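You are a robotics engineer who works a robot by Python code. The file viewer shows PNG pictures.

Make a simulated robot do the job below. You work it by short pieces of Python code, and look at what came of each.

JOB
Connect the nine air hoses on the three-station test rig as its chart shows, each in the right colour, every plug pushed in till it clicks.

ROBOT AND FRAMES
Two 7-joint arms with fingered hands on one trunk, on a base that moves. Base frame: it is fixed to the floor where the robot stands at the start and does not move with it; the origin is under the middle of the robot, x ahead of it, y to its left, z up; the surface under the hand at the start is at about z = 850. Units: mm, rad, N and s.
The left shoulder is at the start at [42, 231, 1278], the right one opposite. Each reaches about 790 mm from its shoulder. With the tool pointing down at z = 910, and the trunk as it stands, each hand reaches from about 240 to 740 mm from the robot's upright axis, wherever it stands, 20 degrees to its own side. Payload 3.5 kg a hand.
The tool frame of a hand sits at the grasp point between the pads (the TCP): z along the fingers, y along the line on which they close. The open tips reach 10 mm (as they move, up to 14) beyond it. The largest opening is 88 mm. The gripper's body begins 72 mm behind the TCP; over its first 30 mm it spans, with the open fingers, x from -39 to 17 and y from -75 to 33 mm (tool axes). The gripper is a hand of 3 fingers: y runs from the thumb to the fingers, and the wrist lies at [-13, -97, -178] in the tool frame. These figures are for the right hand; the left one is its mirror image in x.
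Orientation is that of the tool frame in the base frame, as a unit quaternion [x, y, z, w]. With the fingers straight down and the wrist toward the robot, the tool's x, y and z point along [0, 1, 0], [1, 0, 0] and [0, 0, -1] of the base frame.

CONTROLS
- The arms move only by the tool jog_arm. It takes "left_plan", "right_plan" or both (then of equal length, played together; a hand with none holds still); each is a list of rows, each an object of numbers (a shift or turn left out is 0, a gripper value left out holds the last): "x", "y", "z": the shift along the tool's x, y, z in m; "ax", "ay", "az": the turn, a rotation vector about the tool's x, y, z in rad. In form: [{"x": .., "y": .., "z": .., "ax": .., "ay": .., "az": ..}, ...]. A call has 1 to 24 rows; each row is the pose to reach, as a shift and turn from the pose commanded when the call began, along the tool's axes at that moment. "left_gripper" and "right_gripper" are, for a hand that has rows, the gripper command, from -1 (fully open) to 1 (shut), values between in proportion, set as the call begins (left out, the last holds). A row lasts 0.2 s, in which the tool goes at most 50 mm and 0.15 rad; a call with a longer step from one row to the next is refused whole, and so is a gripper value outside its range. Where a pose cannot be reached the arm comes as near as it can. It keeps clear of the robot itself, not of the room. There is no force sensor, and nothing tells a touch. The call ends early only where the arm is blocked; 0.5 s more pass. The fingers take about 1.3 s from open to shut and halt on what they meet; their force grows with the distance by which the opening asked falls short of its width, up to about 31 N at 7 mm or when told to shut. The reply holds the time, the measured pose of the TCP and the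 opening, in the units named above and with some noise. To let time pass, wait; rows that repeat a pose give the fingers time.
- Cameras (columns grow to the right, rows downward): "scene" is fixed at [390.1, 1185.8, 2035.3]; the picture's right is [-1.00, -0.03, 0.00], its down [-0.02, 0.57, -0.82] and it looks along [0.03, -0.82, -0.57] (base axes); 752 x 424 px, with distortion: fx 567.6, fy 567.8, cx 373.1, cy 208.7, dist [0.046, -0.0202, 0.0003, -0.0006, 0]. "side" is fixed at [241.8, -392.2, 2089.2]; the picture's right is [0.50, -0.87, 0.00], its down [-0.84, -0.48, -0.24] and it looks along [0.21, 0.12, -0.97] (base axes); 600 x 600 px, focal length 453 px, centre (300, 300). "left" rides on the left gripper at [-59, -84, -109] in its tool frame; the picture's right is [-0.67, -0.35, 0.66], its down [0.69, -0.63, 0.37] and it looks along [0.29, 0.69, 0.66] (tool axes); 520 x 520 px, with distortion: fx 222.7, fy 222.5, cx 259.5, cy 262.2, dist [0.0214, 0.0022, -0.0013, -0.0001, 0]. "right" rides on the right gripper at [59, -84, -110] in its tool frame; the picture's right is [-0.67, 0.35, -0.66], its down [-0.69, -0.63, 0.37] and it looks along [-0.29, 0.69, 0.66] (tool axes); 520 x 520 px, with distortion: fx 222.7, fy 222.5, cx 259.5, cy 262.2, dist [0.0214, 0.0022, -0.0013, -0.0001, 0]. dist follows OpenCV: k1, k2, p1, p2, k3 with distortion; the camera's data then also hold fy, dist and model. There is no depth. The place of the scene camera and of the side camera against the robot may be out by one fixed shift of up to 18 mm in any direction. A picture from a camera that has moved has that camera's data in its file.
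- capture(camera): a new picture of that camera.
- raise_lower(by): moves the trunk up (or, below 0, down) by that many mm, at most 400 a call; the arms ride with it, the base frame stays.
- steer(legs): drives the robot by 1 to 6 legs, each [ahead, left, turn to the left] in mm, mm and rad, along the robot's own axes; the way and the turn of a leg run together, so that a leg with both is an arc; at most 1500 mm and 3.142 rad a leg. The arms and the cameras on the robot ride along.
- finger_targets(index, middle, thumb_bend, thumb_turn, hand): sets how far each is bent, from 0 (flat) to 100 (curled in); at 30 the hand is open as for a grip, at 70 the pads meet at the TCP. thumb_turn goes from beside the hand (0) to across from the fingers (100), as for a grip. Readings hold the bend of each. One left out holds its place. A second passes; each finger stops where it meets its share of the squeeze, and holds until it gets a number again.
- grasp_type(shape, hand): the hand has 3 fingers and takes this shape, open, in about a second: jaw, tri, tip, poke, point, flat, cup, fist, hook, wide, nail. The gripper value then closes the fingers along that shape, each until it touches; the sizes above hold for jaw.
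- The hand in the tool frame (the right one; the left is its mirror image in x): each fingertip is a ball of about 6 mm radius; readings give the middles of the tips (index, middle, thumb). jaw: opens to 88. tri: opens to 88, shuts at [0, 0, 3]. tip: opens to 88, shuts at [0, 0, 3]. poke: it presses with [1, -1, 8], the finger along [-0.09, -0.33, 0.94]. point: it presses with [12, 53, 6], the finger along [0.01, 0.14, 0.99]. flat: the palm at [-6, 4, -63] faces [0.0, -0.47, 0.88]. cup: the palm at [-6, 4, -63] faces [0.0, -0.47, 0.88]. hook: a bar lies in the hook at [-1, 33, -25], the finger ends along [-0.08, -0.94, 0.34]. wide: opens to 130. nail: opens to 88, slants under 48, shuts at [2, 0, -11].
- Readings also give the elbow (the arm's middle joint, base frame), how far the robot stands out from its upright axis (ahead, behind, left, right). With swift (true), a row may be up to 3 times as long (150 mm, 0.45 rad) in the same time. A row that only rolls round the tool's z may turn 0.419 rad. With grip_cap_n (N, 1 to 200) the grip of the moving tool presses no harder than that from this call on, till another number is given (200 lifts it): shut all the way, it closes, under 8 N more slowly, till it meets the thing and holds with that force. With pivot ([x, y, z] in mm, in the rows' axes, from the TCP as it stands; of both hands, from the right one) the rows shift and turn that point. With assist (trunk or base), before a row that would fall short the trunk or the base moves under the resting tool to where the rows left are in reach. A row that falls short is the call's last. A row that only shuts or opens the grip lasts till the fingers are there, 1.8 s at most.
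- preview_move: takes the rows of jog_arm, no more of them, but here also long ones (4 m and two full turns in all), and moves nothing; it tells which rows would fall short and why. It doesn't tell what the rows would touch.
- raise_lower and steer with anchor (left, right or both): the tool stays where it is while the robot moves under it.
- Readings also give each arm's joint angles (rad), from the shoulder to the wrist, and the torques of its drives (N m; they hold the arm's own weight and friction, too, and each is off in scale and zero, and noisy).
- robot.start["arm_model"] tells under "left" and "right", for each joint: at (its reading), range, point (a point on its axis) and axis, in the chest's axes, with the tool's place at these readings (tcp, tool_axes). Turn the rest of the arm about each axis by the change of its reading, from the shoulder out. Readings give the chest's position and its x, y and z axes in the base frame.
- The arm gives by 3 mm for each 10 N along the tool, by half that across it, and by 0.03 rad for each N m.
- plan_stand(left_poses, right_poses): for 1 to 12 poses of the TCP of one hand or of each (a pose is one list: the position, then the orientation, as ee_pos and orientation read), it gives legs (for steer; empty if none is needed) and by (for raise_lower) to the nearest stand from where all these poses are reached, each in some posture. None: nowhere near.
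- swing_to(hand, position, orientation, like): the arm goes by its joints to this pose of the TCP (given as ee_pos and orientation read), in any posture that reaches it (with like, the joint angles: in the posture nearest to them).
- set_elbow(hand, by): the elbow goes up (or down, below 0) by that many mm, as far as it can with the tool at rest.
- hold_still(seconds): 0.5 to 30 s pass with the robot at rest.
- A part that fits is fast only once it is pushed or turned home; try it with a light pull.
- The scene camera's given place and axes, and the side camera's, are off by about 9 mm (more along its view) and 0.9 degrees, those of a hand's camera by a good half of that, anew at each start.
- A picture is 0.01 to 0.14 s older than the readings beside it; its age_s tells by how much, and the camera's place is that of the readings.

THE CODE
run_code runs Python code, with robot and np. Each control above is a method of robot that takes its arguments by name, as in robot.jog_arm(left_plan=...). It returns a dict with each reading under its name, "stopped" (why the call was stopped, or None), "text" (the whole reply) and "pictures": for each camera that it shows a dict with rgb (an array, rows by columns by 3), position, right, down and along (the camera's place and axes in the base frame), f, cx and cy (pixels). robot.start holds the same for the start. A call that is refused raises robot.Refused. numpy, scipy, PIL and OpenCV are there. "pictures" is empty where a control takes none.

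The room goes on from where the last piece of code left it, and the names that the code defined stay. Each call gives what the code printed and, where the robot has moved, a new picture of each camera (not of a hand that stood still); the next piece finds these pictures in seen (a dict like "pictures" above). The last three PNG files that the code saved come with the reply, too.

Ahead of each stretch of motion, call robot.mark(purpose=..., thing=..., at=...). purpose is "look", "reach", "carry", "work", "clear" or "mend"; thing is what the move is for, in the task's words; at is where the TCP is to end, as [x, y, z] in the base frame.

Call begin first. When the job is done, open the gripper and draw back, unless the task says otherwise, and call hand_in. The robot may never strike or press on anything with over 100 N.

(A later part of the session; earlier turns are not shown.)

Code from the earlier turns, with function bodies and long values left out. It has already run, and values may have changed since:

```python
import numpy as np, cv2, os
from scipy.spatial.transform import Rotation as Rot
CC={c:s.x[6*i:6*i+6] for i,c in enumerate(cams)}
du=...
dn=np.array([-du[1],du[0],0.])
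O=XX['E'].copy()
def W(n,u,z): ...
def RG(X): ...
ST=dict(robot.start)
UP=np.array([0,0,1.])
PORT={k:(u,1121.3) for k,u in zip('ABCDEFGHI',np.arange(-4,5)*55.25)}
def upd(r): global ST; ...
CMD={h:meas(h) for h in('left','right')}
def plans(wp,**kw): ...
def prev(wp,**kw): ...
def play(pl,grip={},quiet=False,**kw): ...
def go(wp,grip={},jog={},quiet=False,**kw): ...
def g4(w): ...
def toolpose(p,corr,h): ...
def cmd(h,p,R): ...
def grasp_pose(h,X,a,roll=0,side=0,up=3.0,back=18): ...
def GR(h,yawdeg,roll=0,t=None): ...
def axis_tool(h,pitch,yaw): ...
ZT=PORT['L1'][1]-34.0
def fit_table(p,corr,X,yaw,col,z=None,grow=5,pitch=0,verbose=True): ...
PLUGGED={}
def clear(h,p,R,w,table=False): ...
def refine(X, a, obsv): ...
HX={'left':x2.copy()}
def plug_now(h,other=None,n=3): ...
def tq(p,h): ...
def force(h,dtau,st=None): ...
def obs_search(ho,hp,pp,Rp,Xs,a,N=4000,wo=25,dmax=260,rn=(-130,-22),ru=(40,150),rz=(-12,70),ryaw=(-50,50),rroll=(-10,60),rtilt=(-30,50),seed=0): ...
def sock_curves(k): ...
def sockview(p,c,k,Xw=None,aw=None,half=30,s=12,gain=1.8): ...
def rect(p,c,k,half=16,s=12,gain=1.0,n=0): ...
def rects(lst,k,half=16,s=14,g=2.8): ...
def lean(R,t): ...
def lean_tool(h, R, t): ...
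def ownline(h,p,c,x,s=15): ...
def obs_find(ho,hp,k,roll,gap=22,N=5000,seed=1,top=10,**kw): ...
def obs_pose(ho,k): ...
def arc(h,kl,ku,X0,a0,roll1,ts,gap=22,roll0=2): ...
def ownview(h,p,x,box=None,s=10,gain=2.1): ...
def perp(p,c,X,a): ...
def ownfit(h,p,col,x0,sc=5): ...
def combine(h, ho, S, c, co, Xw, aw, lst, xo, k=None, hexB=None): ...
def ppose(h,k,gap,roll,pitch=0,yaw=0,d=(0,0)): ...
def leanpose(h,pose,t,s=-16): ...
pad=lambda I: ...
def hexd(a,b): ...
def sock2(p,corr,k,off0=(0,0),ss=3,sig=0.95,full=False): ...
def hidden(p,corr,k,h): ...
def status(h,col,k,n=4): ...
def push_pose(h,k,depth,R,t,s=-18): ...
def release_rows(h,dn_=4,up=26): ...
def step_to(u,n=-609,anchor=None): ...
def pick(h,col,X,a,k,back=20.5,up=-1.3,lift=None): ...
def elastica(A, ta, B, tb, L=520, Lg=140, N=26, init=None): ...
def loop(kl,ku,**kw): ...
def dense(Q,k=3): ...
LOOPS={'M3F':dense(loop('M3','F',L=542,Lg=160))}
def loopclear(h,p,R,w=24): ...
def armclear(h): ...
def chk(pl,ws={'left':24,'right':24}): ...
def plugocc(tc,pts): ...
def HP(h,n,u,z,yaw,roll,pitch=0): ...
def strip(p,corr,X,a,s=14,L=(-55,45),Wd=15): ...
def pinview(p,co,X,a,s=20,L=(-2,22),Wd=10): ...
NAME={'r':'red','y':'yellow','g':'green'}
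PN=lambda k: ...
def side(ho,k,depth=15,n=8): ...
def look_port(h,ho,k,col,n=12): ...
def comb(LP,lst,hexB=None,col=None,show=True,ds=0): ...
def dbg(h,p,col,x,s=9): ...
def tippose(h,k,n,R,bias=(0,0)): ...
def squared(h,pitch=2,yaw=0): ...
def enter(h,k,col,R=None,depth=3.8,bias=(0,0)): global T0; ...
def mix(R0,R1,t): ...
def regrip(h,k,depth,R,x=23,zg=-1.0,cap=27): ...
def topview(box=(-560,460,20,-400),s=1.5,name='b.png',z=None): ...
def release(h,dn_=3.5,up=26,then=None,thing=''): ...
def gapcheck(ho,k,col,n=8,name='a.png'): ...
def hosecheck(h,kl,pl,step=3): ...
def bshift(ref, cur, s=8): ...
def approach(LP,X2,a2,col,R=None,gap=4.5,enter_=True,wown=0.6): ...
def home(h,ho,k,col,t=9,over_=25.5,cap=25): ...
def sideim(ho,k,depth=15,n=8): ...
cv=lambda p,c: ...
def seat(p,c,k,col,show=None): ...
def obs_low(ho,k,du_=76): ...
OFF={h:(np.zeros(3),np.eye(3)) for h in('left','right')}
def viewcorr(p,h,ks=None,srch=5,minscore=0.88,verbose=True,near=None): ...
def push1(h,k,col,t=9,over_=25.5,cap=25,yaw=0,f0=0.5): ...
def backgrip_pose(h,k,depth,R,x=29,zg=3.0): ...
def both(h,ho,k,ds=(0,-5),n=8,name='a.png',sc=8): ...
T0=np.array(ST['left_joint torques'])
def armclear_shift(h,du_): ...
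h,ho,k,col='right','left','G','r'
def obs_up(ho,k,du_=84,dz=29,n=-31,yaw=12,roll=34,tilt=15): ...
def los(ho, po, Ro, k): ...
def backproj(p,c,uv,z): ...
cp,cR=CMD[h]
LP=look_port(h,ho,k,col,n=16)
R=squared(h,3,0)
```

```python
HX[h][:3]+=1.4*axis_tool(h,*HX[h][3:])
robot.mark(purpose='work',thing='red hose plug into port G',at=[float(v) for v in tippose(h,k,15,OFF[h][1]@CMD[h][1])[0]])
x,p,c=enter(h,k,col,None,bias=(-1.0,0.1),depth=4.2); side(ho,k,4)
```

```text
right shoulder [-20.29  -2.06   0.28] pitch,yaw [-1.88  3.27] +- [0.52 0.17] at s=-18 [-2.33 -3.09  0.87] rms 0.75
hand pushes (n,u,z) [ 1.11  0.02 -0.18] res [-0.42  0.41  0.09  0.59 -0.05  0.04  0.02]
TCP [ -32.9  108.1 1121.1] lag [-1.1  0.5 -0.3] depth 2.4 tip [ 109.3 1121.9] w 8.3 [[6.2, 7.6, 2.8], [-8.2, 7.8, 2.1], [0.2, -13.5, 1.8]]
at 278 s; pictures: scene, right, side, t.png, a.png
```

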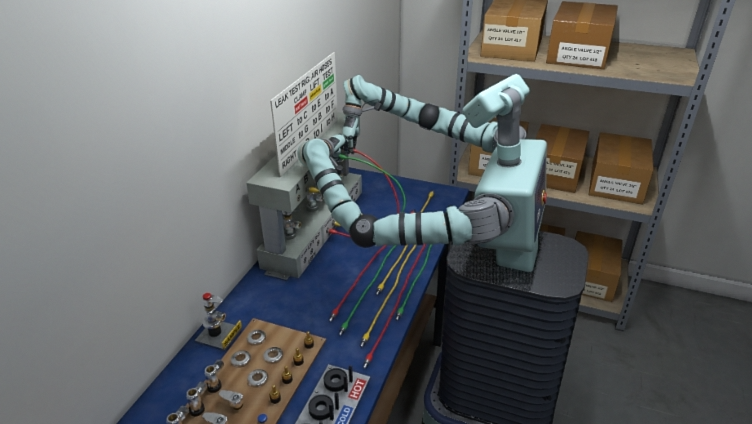

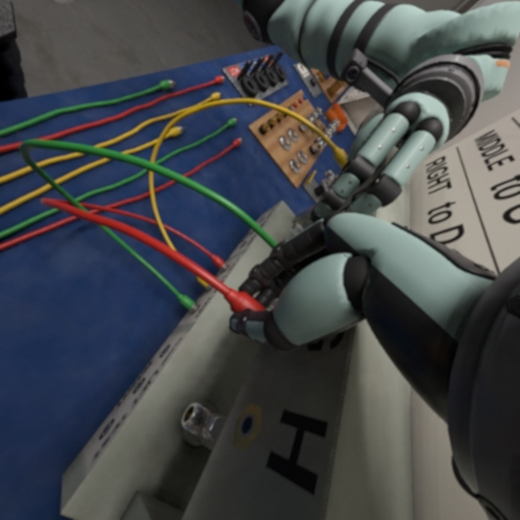

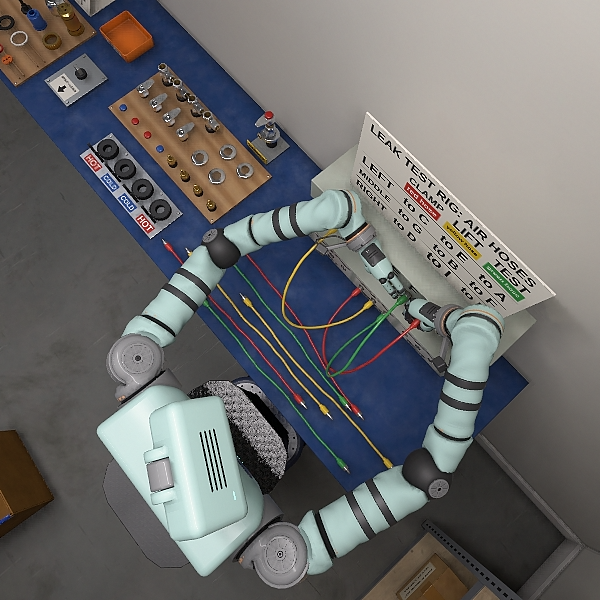

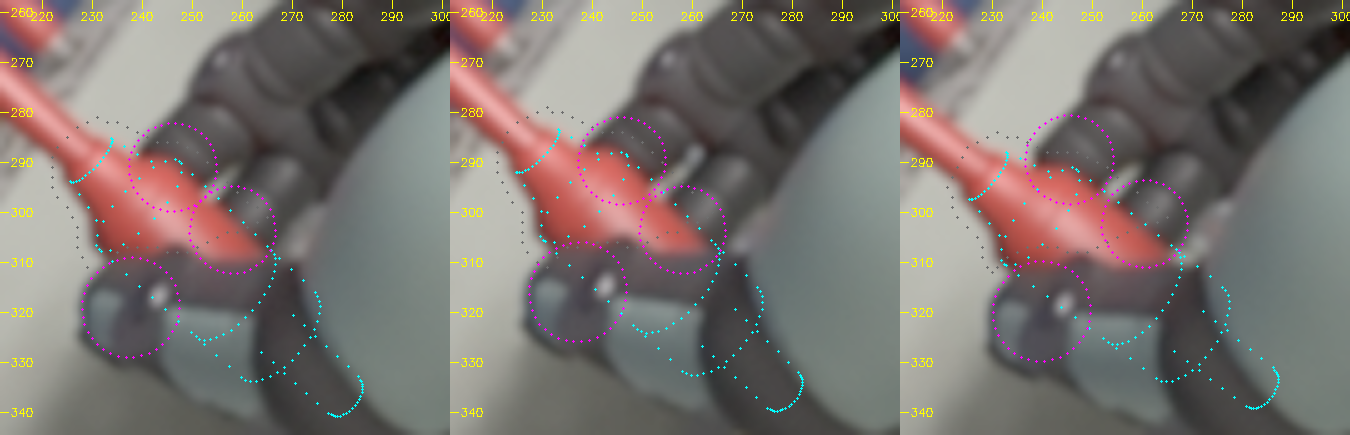

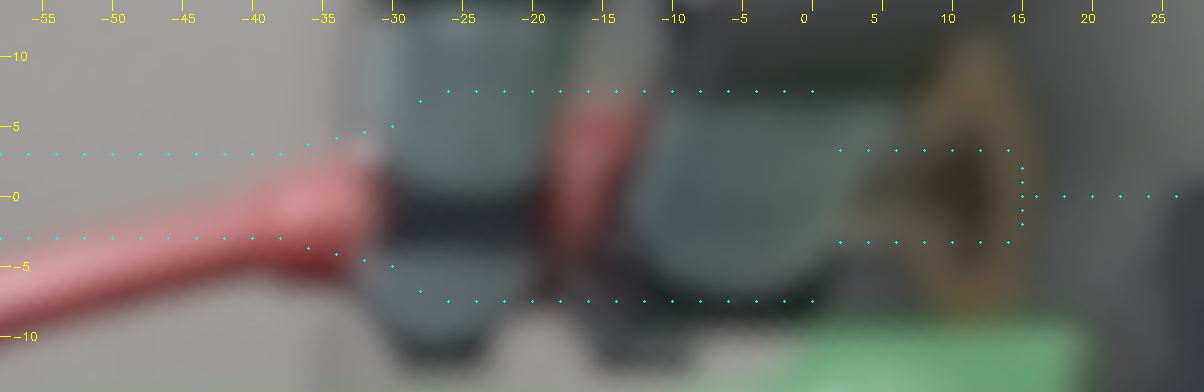

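```python
R=OFF[h][1]@CMD[h][1]; Q=lambda d,t:push_pose(h,k,d,R,t)
print(clear(h,*Q(11,3),9)[:3])
b_=-0.7*du
go({h:[cmd(h,Q(7,1.5)[0]+b_,Q(7,1.5)[1]),cmd(h,Q(12,3)[0]+b_,Q(12,3)[1])]},vmax=4,wmax=0.04,quiet=True)
HX[h][3]+=np.radians(3); HX[h][2]+=18*np.radians(3)
x,p,c=status(h,col,k); side(ho,k,10)
```

```text
[(7.4, 'beam', 'f'), (19.1, 'plugF', 'f'), (38.3, 'chart', 'w')]
right shoulder [-18.96  -1.97   2.81] pitch,yaw [5.81 3.38] +- [0.51 0.17] at s=-18 [-1.08 -3.03  0.99] rms 0.74
hand pushes (n,u,z) [5.87 0.37 1.55] res [-0.58  0.73  0.01  0.84 -0.07  0.08  0.06]
TCP [ -25.7  106.2 1122.7] lag [-1.6  0.1  0.1] depth 8.4 tip [ 107.6 1120.6] w 8.3 [[6.2, 8.0, 2.8], [-8.2, 7.8, 2.1], [1.1, -13.8, 2.7]]
at 280 s; pictures: scene, right, side, t.png, a.png
```

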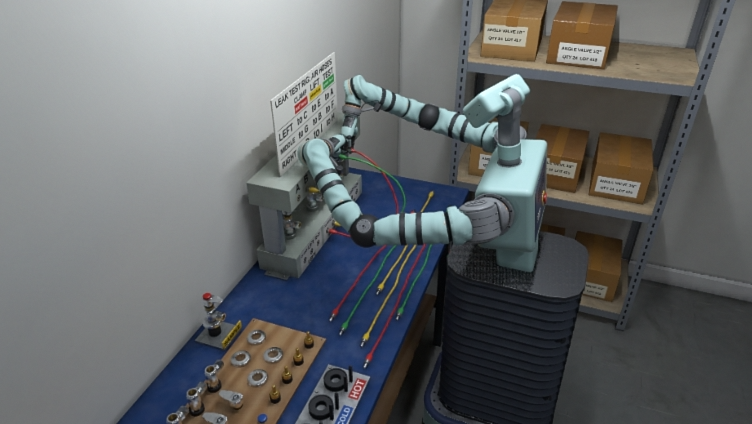

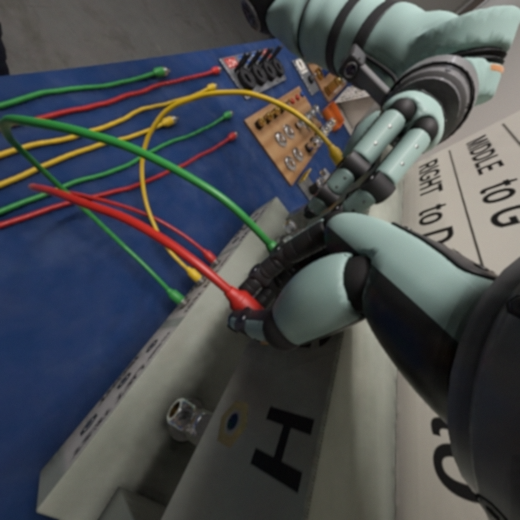

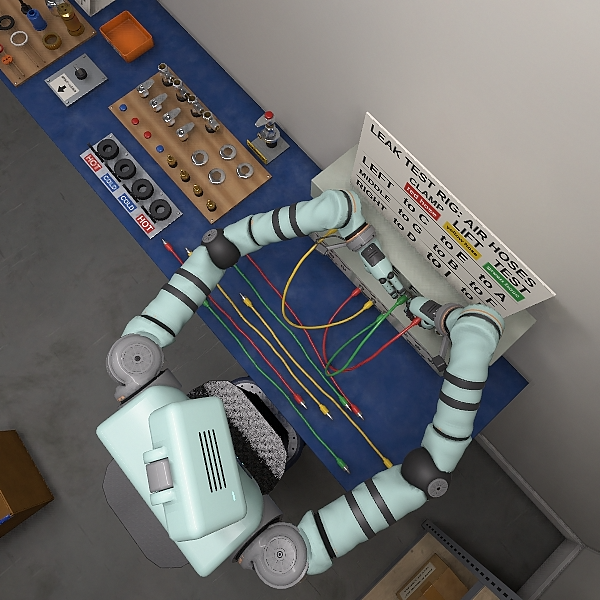

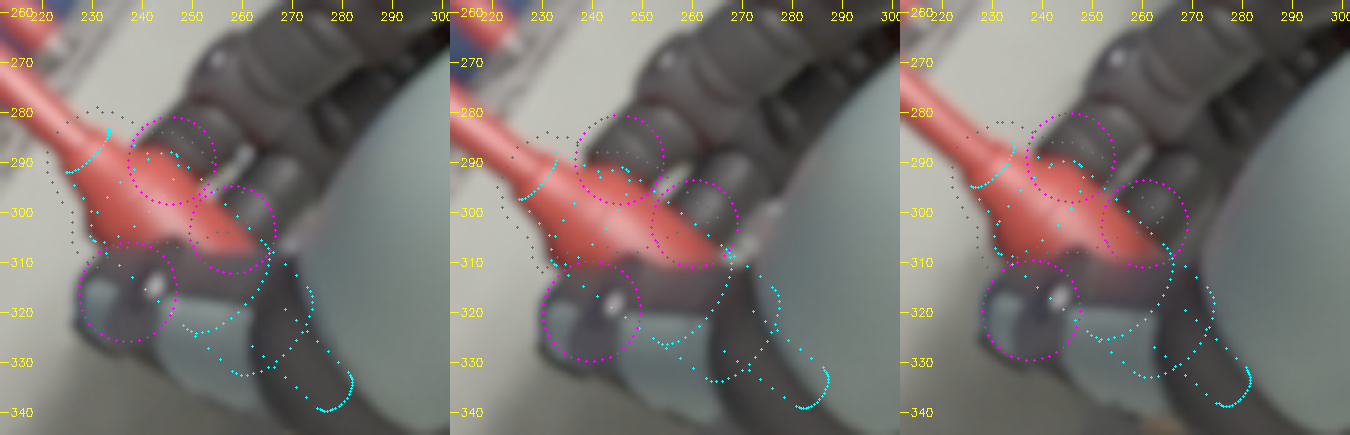

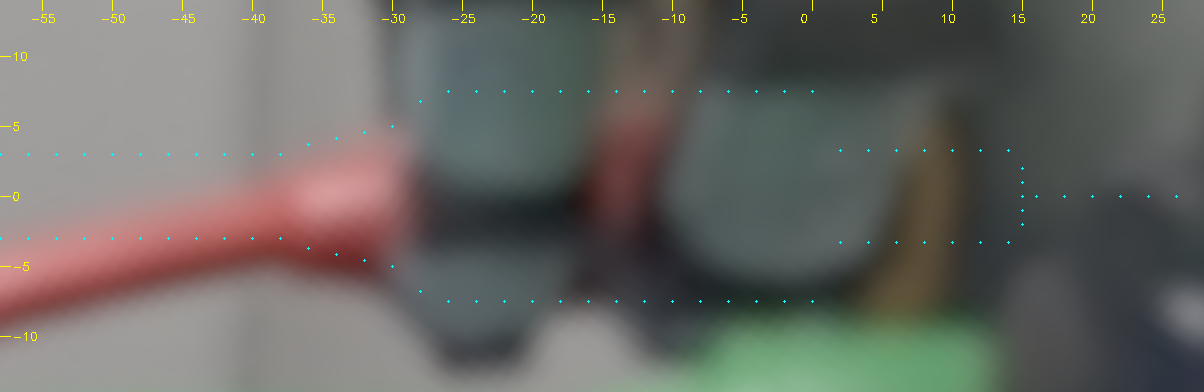

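```python
def takeback(h,ho,k,depth,R,x=29.5,zg=4.0,bend=71,cap=27,dz=0,du_=0,close=True):
    global T0
    q=backgrip_pose(h,k,depth,R,x,zg); q=(q[0]+dz*UP+du_*du,q[1]); cp,cR=CMD[h]
    print('shift',RG(O+q[0]-cp).round(1),'turn',np.degrees(Rot.from_matrix(q[1]@cR.T).magnitude()).round(1),clear(h,*push_pose(h,k,15+5,R,0),20)[:3])
    play({h:[(cp-1.5*dn,cR),(cp*0.7+q[0]*0.3-1*dn,mix(cR,q[1],.25)),(cp*0.25+q[0]*0.75,mix(cR,q[1],.7)),q]},{h:g4(20)},quiet=True,grip_cap_n=cap)
    T0=np.array(ST[h+'_joint torques'])
    S,C=both(h,ho,k,(depth-15,),sc=8,name='b.png'); pa=toolpose(S[h],C[h],h)[0]; print('open at',RG(pa).round(1),'wanted',RG(q[0]+OFF[h][0]).round(1))
    if close: closeback(h,ho,k,depth,bend)
def closeback(h,ho,k,depth,bend=71):
    upd(robot.finger_targets(index=bend,thumb_bend=bend,hand=h))
    look2(h,ho,k,(depth-15,))
def look2(h,ho,k,ds):
    force(h,np.array(ST[h+'_joint torques'])-T0); print(ST[h+'_fingertips'],ST[h+'_bend'],ST['clock'])
    S,C=both(h,ho,k,ds,sc=8); pa,Ra=toolpose(S[h],C[h],h); t=np.array(ST[h+'_fingertips'])
    print('TCP',RG(pa).round(1),'lag',RG(O+pa-CMD[h][0]-OFF[h][0]).round(1),'pinch',RG(pa+Ra@(t[0]+t[2])/2).round(1),'port',np.round(PORT[k],1)); return S,C
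takeback(h,ho,k,8.7,GR(h,0,-6,10),dz=-0.5)
```

```text
shift [-12.2   3.8   1.2] turn 6.2 [(9.7, 'beam', 'f'), (18.1, 'plugF', 'f'), (57.1, 'chart', 'w')]
open at [ -37.7  110.1 1125.5] wanted [ -36.3  109.8 1123.9]
hand pushes (n,u,z) [-0.35 -0.45 -2.83] res [-0.88  0.8   0.17  0.57 -0.02  0.1  -0.06]
[[7.1, 7.5, 4.4], [-9.8, 16.5, 3.4], [1.0, -7.0, 3.2]] [67.0, 61.0, 69.0, 100.0] 282.2
TCP [ -37.5  110.3 1126.3] lag [-1.1  0.5  2.4] pinch [ -40.8  110.5 1121.8] port [ 110.  1122.4]
at 282 s; pictures: scene, right, side, b.png, a.png
```

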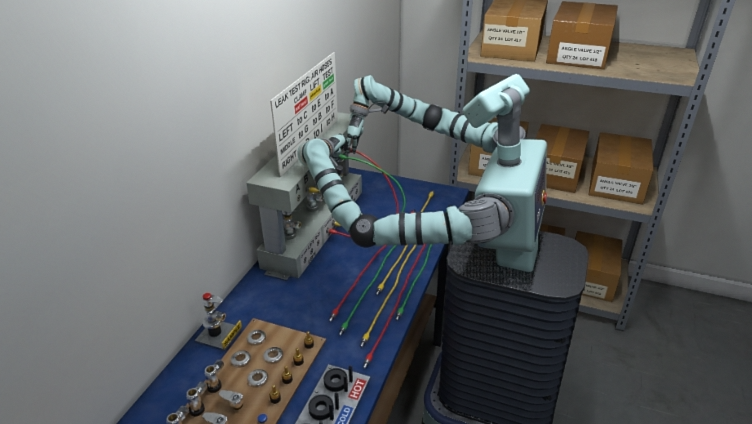

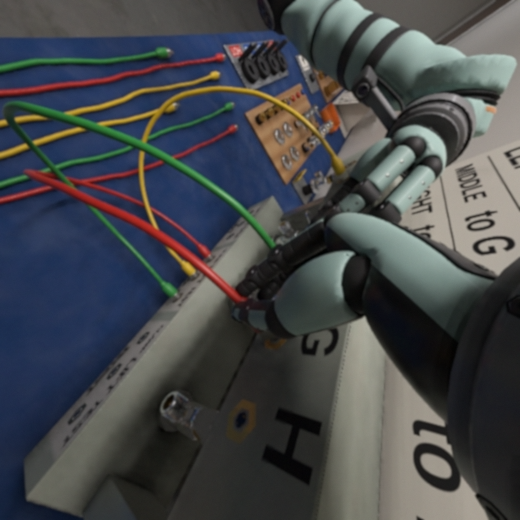

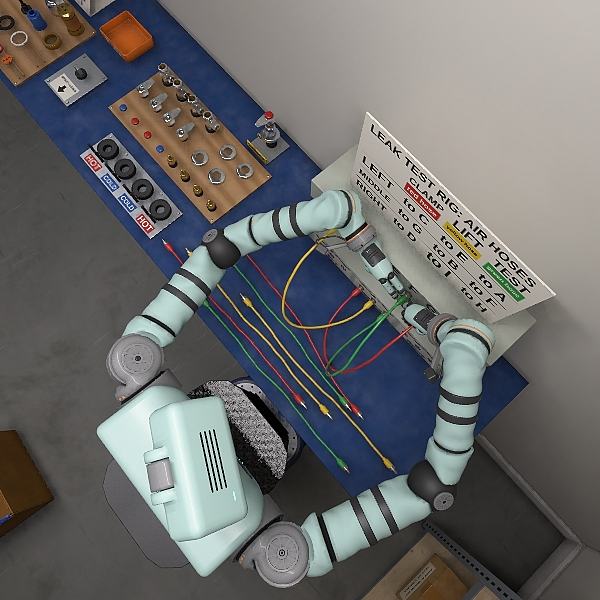

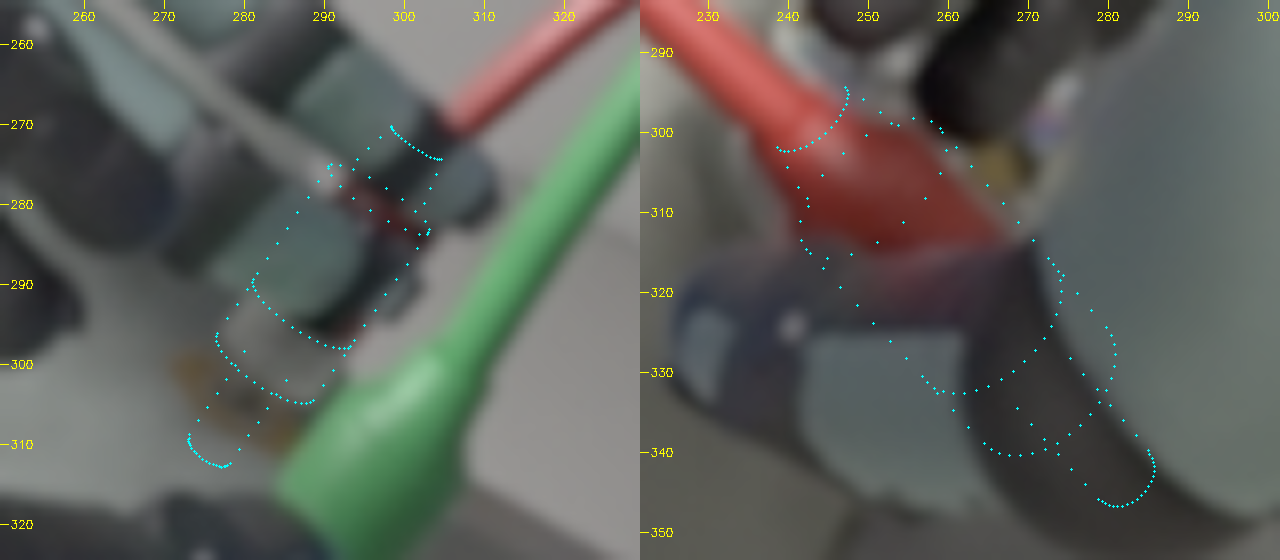

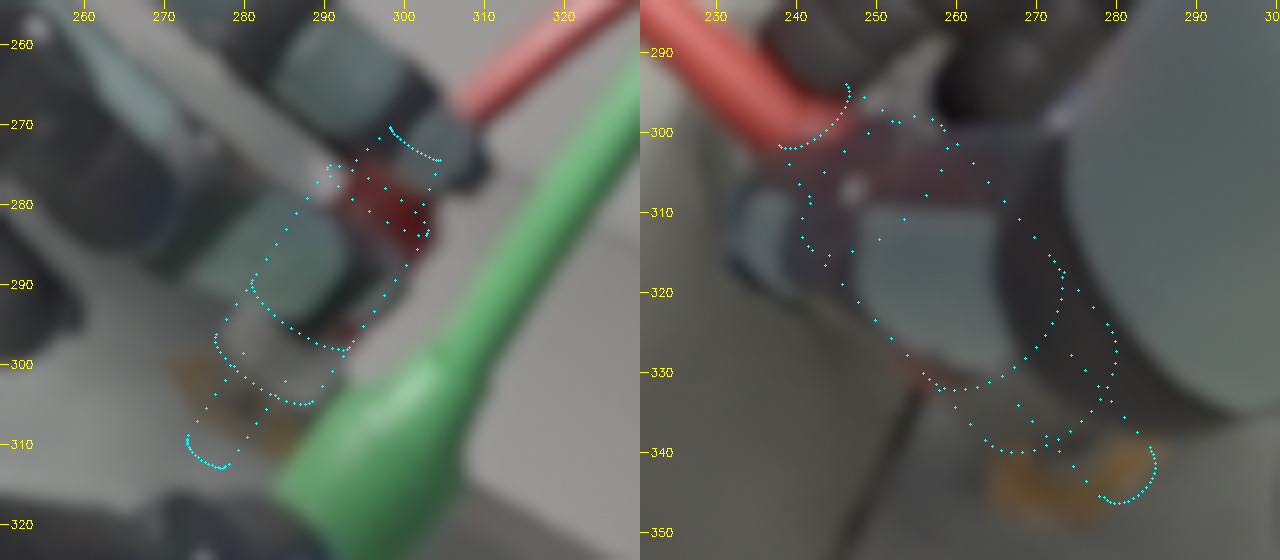

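```python
cp,cR=CMD[h]
go({h:[(cp+5*dn+1.6*UP,cR),(cp+20*dn+2.0*UP,cR)]},vmax=4.5,quiet=True)
S,C=look2(h,ho,k,(0,-5))
```

```text
hand pushes (n,u,z) [25.02 -2.25 -5.19] res [-0.2   0.03  0.05  1.03 -0.08 -0.02 -0.12]
[[8.5, 6.2, 4.2], [-9.8, 16.5, 3.4], [5.1, -8.5, 4.6]] [68.0, 61.0, 70.0, 100.0] 284.1
TCP [ -24.4  109.4 1130.3] lag [-8.1 -0.4  4.4] pinch [ -30.4  111.1 1124.9] port [ 110.  1122.4]
at 284 s; pictures: scene, right, left, side, a.png
```

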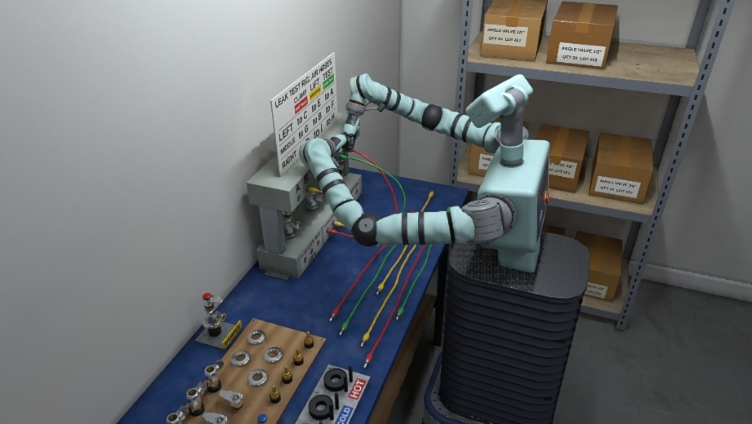

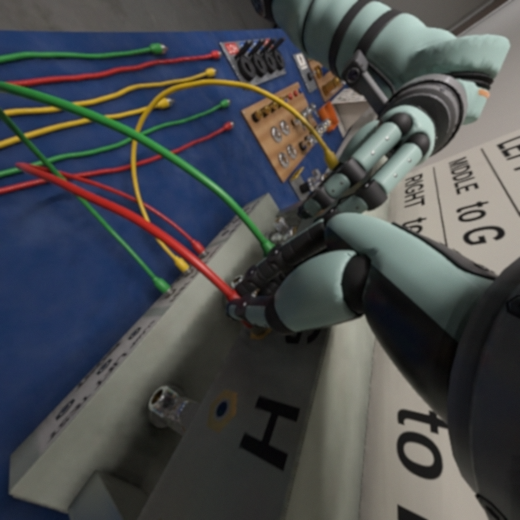

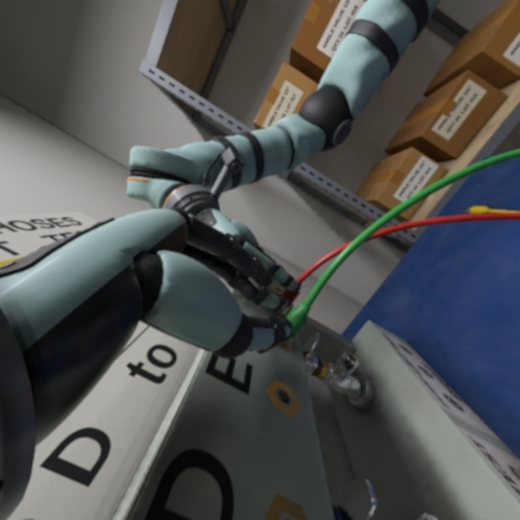

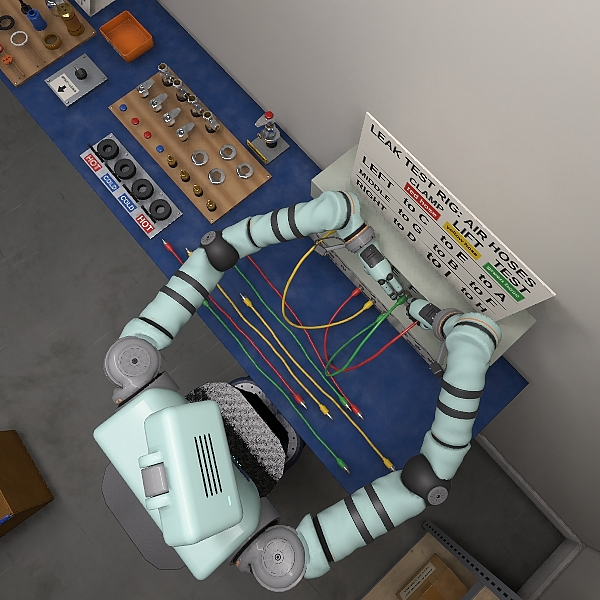

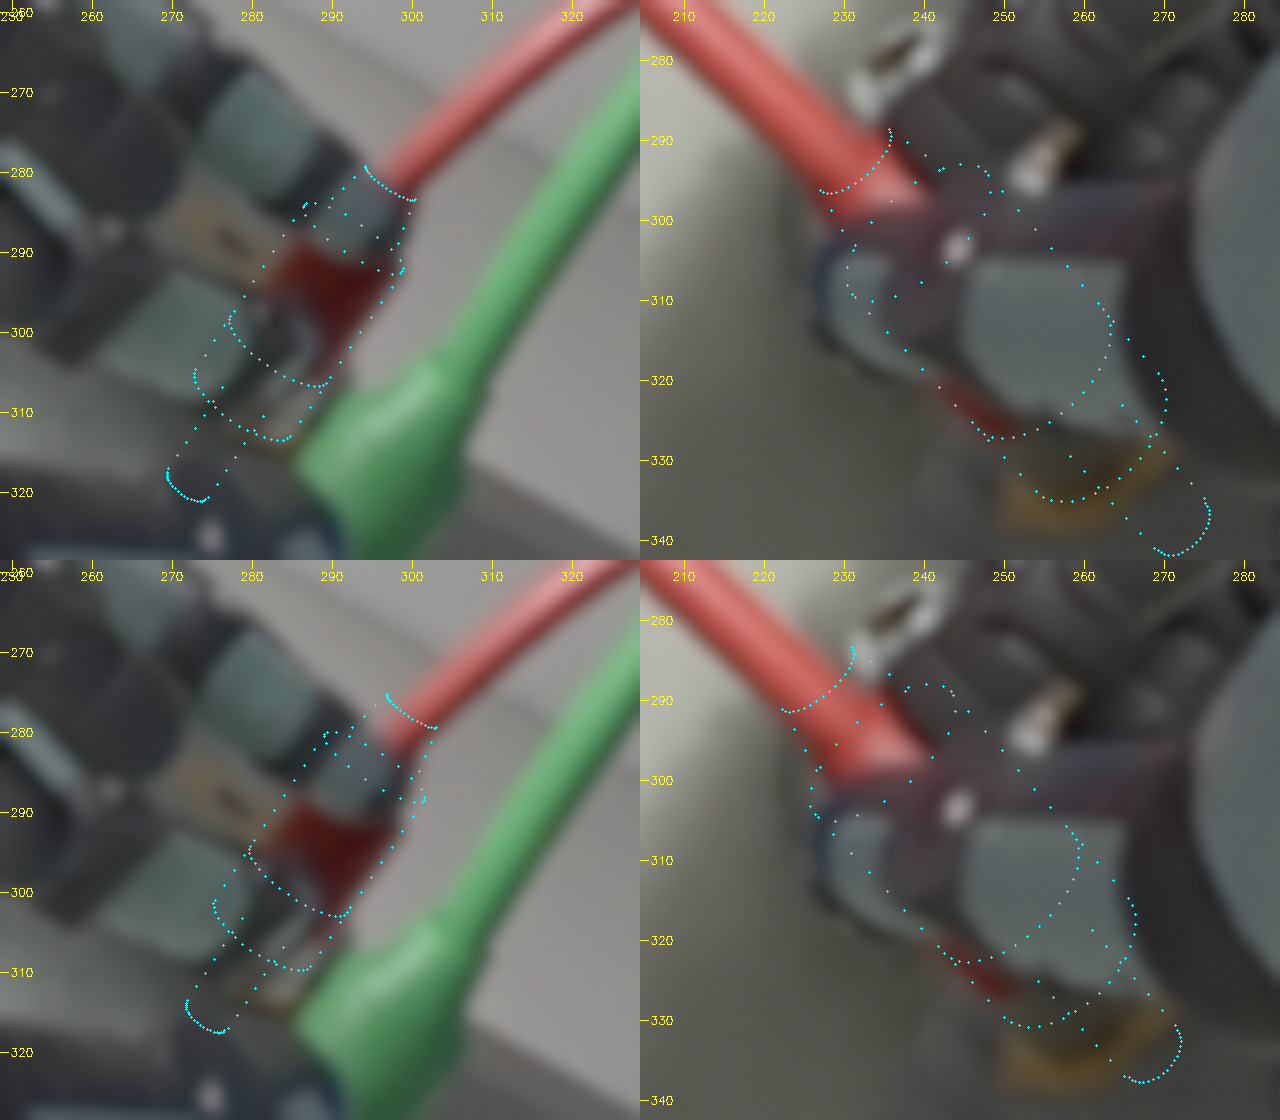

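```python
cp,cR=CMD[h]
go({h:[(cp-19*dn-2.0*UP,cR)]},vmax=9,quiet=True)
S,C=look2(h,ho,k,(0,))
```

```text
hand pushes (n,u,z) [ 0.92  0.45 -4.88] res [-0.9   0.93  0.1   0.77 -0.03  0.1  -0.11]
[[6.1, 2.2, 1.9], [-9.8, 16.5, 3.4], [-5.2, -9.9, 1.2]] [71.0, 61.0, 66.0, 100.0] 285.3
TCP [ -35.2  108.3 1125.2] lag [ 0.1 -1.5  1.3] pinch [ -35.4  112.2 1124. ] port [ 110.  1122.4]
at 285 s; pictures: scene, right, left, side, a.png
```

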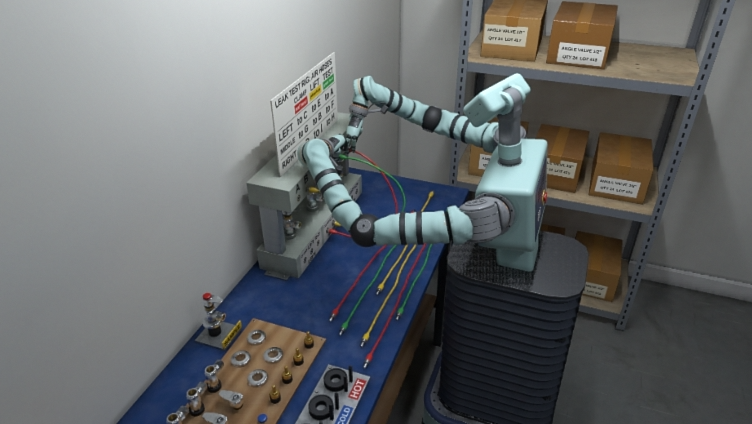

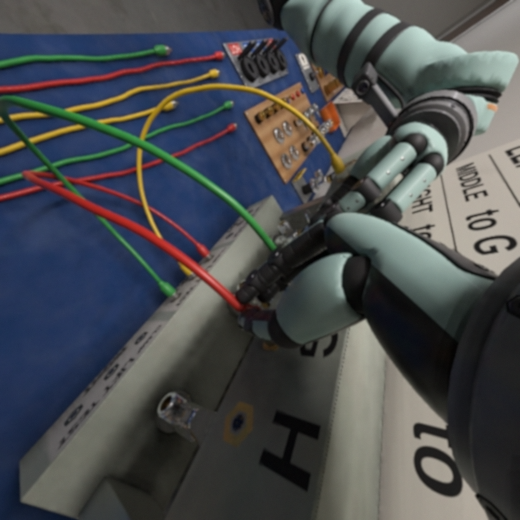

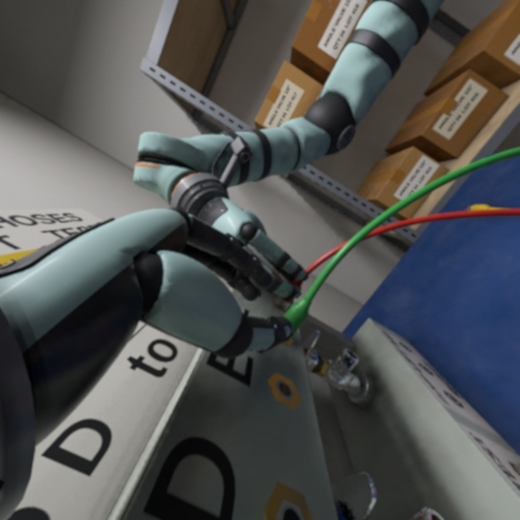

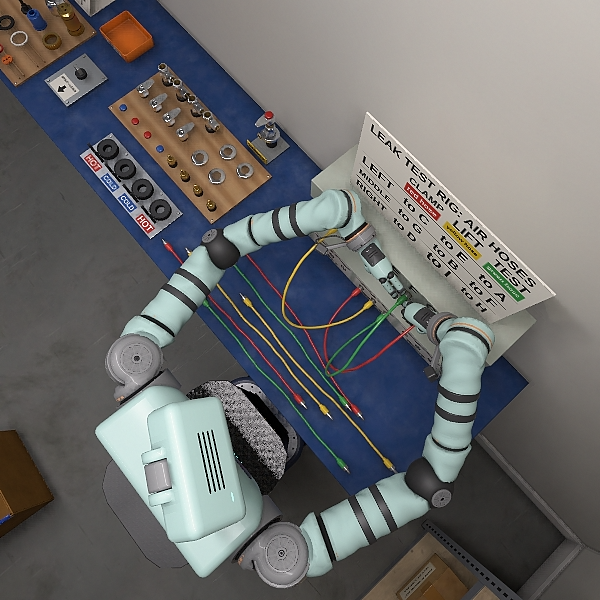

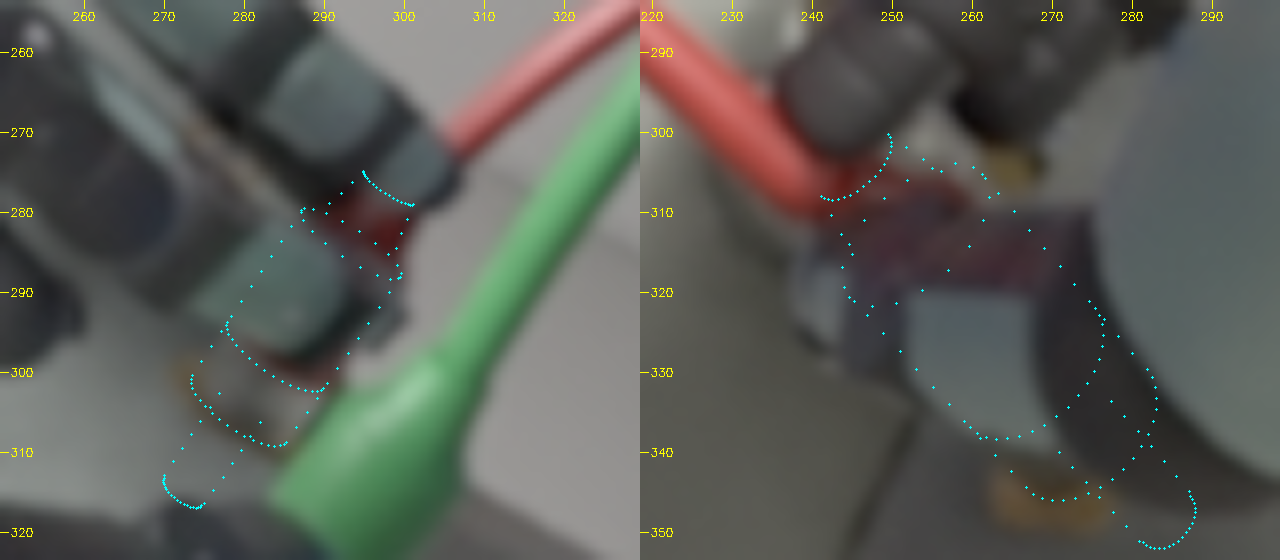

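```python
cp,cR=CMD[h]
play({h:[(cp,cR),(cp,cR),(cp-2.5*dn,cR),(cp-5*dn,cR)]},{h:g4(3)},quiet=True,grip_cap_n=20)
S,C=look2(h,ho,k,(0,))
```

```text
hand pushes (n,u,z) [-8.66  2.67 -6.11] res [-0.89  0.92  0.12  0.36 -0.01  0.12  0.02]
[[3.6, 3.1, 3.0], [-9.6, 10.1, 2.9], [-0.1, -9.0, 2.3]] [71.0, 67.0, 66.0, 100.0] 286.4
TCP [ -37.5  108.4 1125.9] lag [ 2.8 -1.4  2. ] pinch [ -38.8  111.6 1123.2] port [ 110.  1122.4]
at 286 s; pictures: scene, right, side, a.png
```

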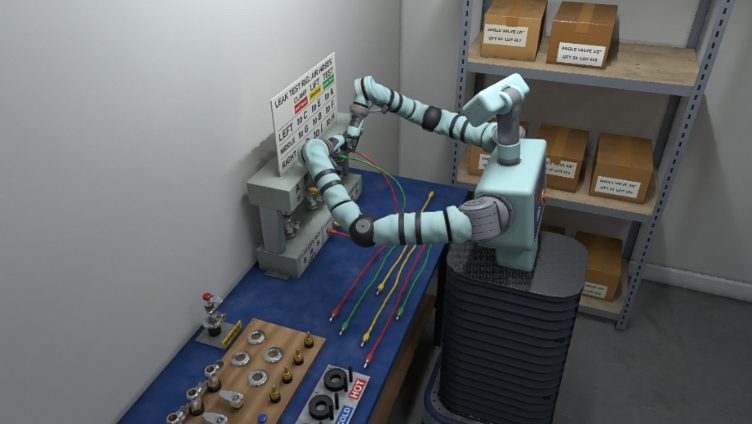

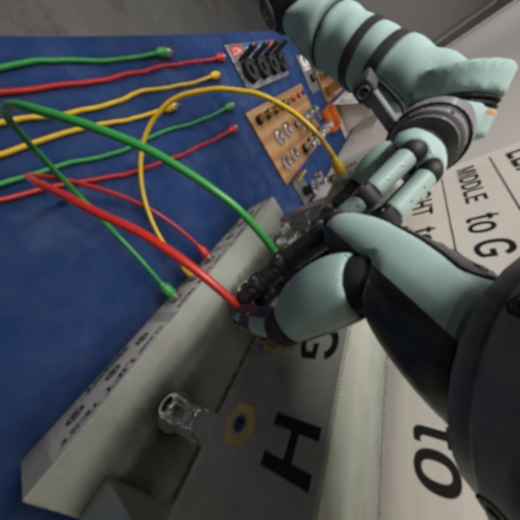

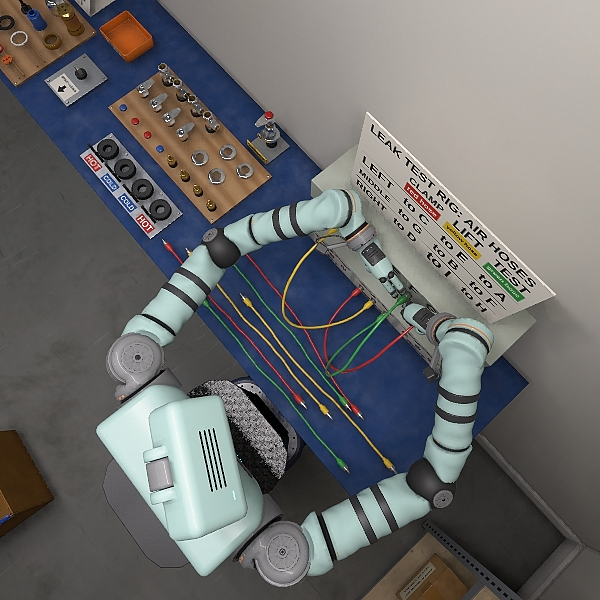

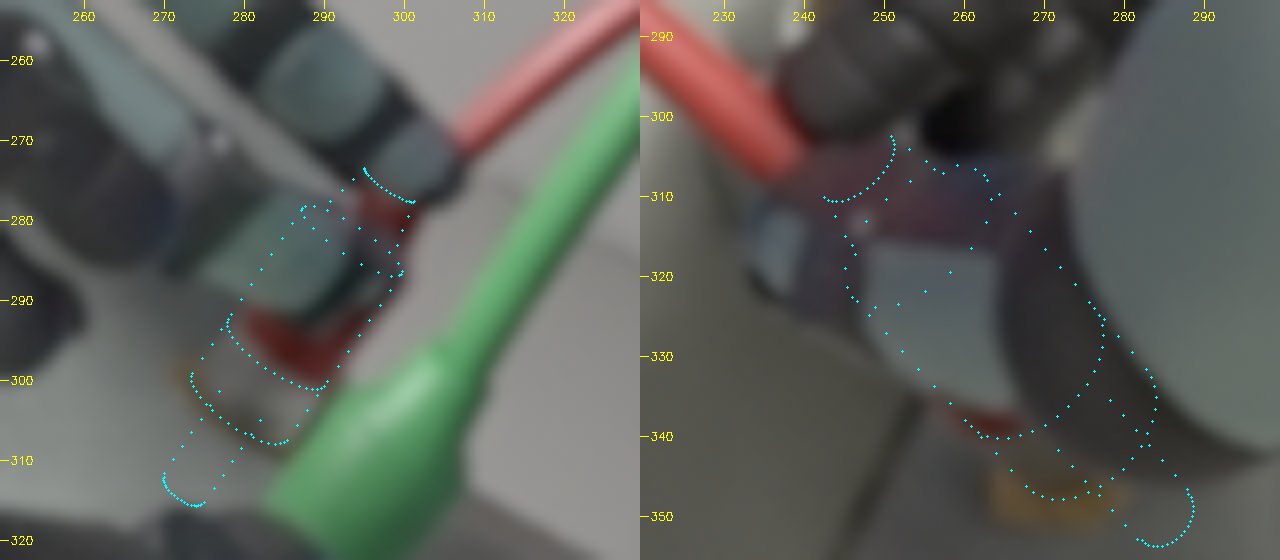

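```python
def letgo(h,k,col,fw=2.5,up=26,w=22,then=[]):
    cp,cR=CMD[h]; p0=cp+fw*dn; w0=(p0-up*cR[:,2]-3*dn,cR)
    robot.mark(purpose='clear',thing=NAME[col]+' hose plug in port '+PN(k),at=[float(v) for v in w0[0]])
    play({h:[(p0,cR),(p0,cR),(p0-5*cR[:,2],cR),(p0-18*cR[:,2]-1.5*dn,cR),w0]},{h:g4(w)},quiet=True); PLUGGED[k]=col
letgo(h,k,col,w=21.5)
q,co=gapcheck(ho,k,col); seat(q,co,k,col)
LOOPS['M1G']=dense(loop('M1','G',L=542,Lg=160))
P=topview((-460,400,20,-400),1.7)
fr=fit_table(P,CC['side'],W(-225,200,ZT+7),np.radians(-95),'r'); fg=fit_table(P,CC['side'],W(-241,162,ZT+7),np.radians(-92),'g')
```

```text
G left shoulder n -0.09 lat [0.6 0.2] [1.7 2.9] dist 239.0 behind 21.0 rms 0.67
plug [-231.93  199.84] yaw deg -90.5 rms 2.25
plug [-245.45  159.  ] yaw deg -95.3 rms 3.31
at 288 s; pictures: scene, right, side, a.png, b.png
```

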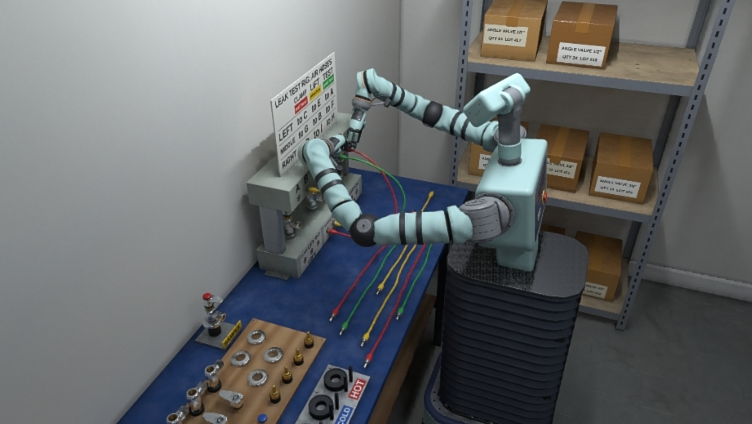

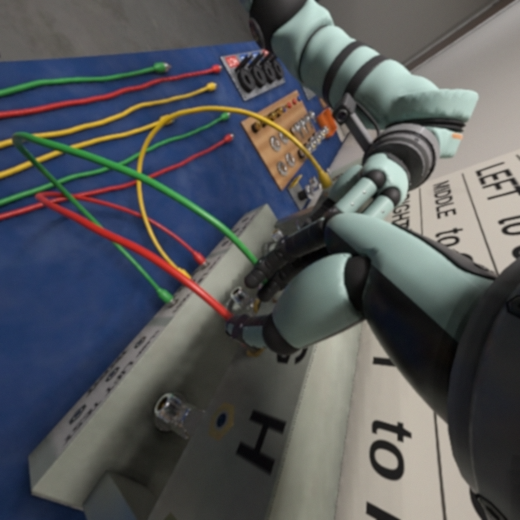

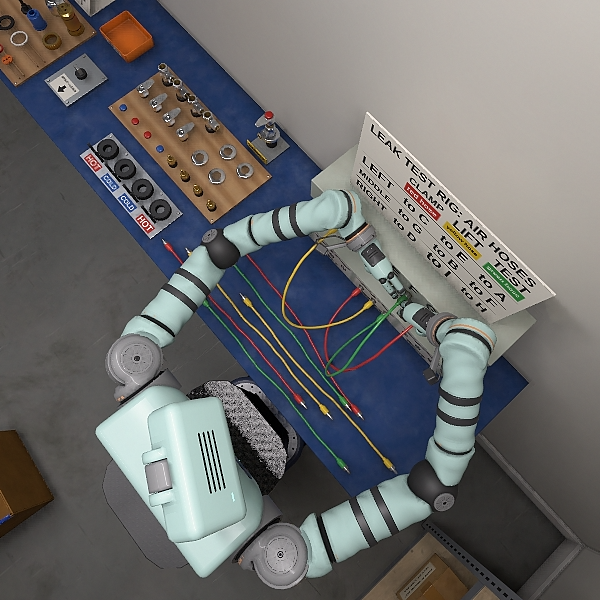

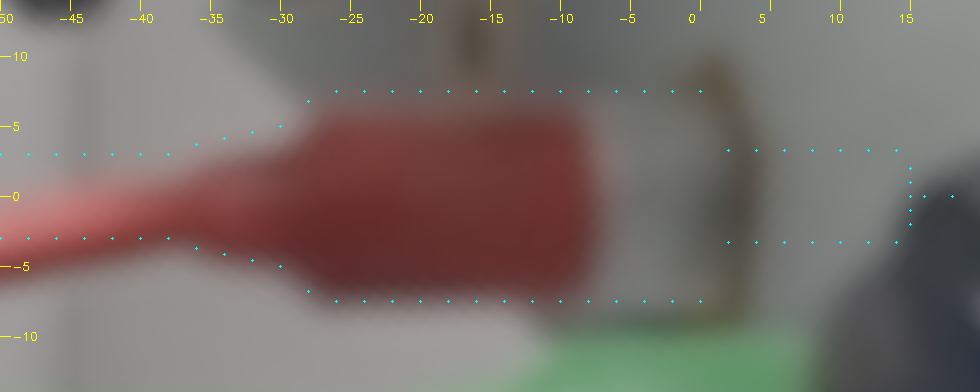

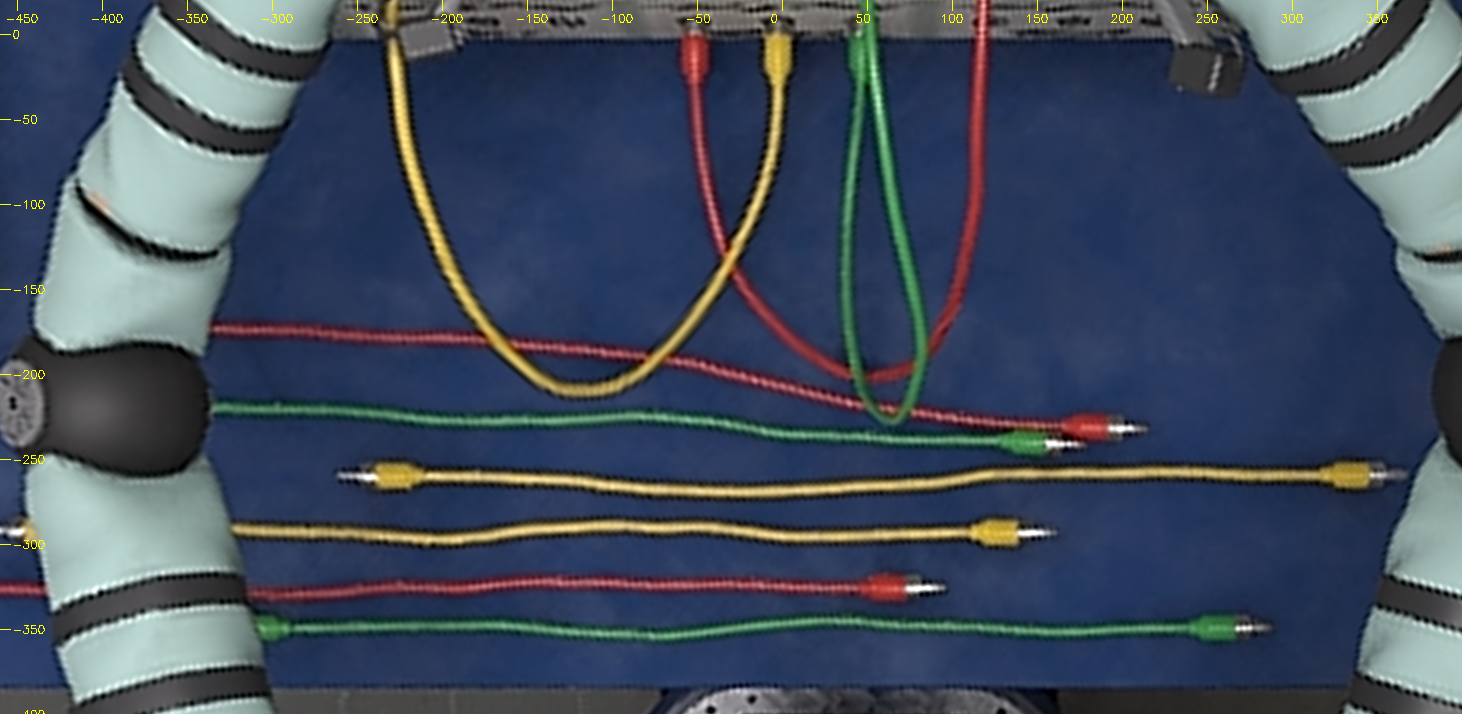

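```python
h,ho,k,col='right','left','R1','r'
Xf,af=fr[0],fr[1]
gp,gR=grasp_pose(h,Xf,af,roll=2,side=0.7,up=-0.8,back=18.5)
wp={h:[(W(-62,170,1165),GR(h,-12,-4,8)),(W(-140,235,1060),GR(h,-45,0,4)),(W(-222,200,935),GR(h,-82,2,0)),(gp+30*UP,gR)]}
OFF[h]=(np.zeros(3),np.eye(3))
pl=plans(wp,vmax=42); chk(pl); prev(wp,vmax=42); print(loopclear(h,gp,gR))
```

```text
right least clearance ((18.5, 'plugG', 'f'), 0) of 14
hand gap 45.1
right loops ((21, 'M1G', 'f'), 0)
14 right hand would fall short: row 12 (row 12: joint 4, 6 at its end (1 is at the shoulder); short by 12.0 mm and 0.035 rad; another posture of the arm reaches the last pose; with assist the robot looks for a place from which the rows are in reach)
right fingertips at the last pose, as now bent (base frame): [[333.0, -529.0, 888.0], [328.0, -542.0, 887.0], [298.0, -522.0, 887.0]]
[(86, 'M3F', 'c'), (95, 'M1G', 'c'), (191, 'M2B', 'f')]
at 288 s; pictures: scene, side
```

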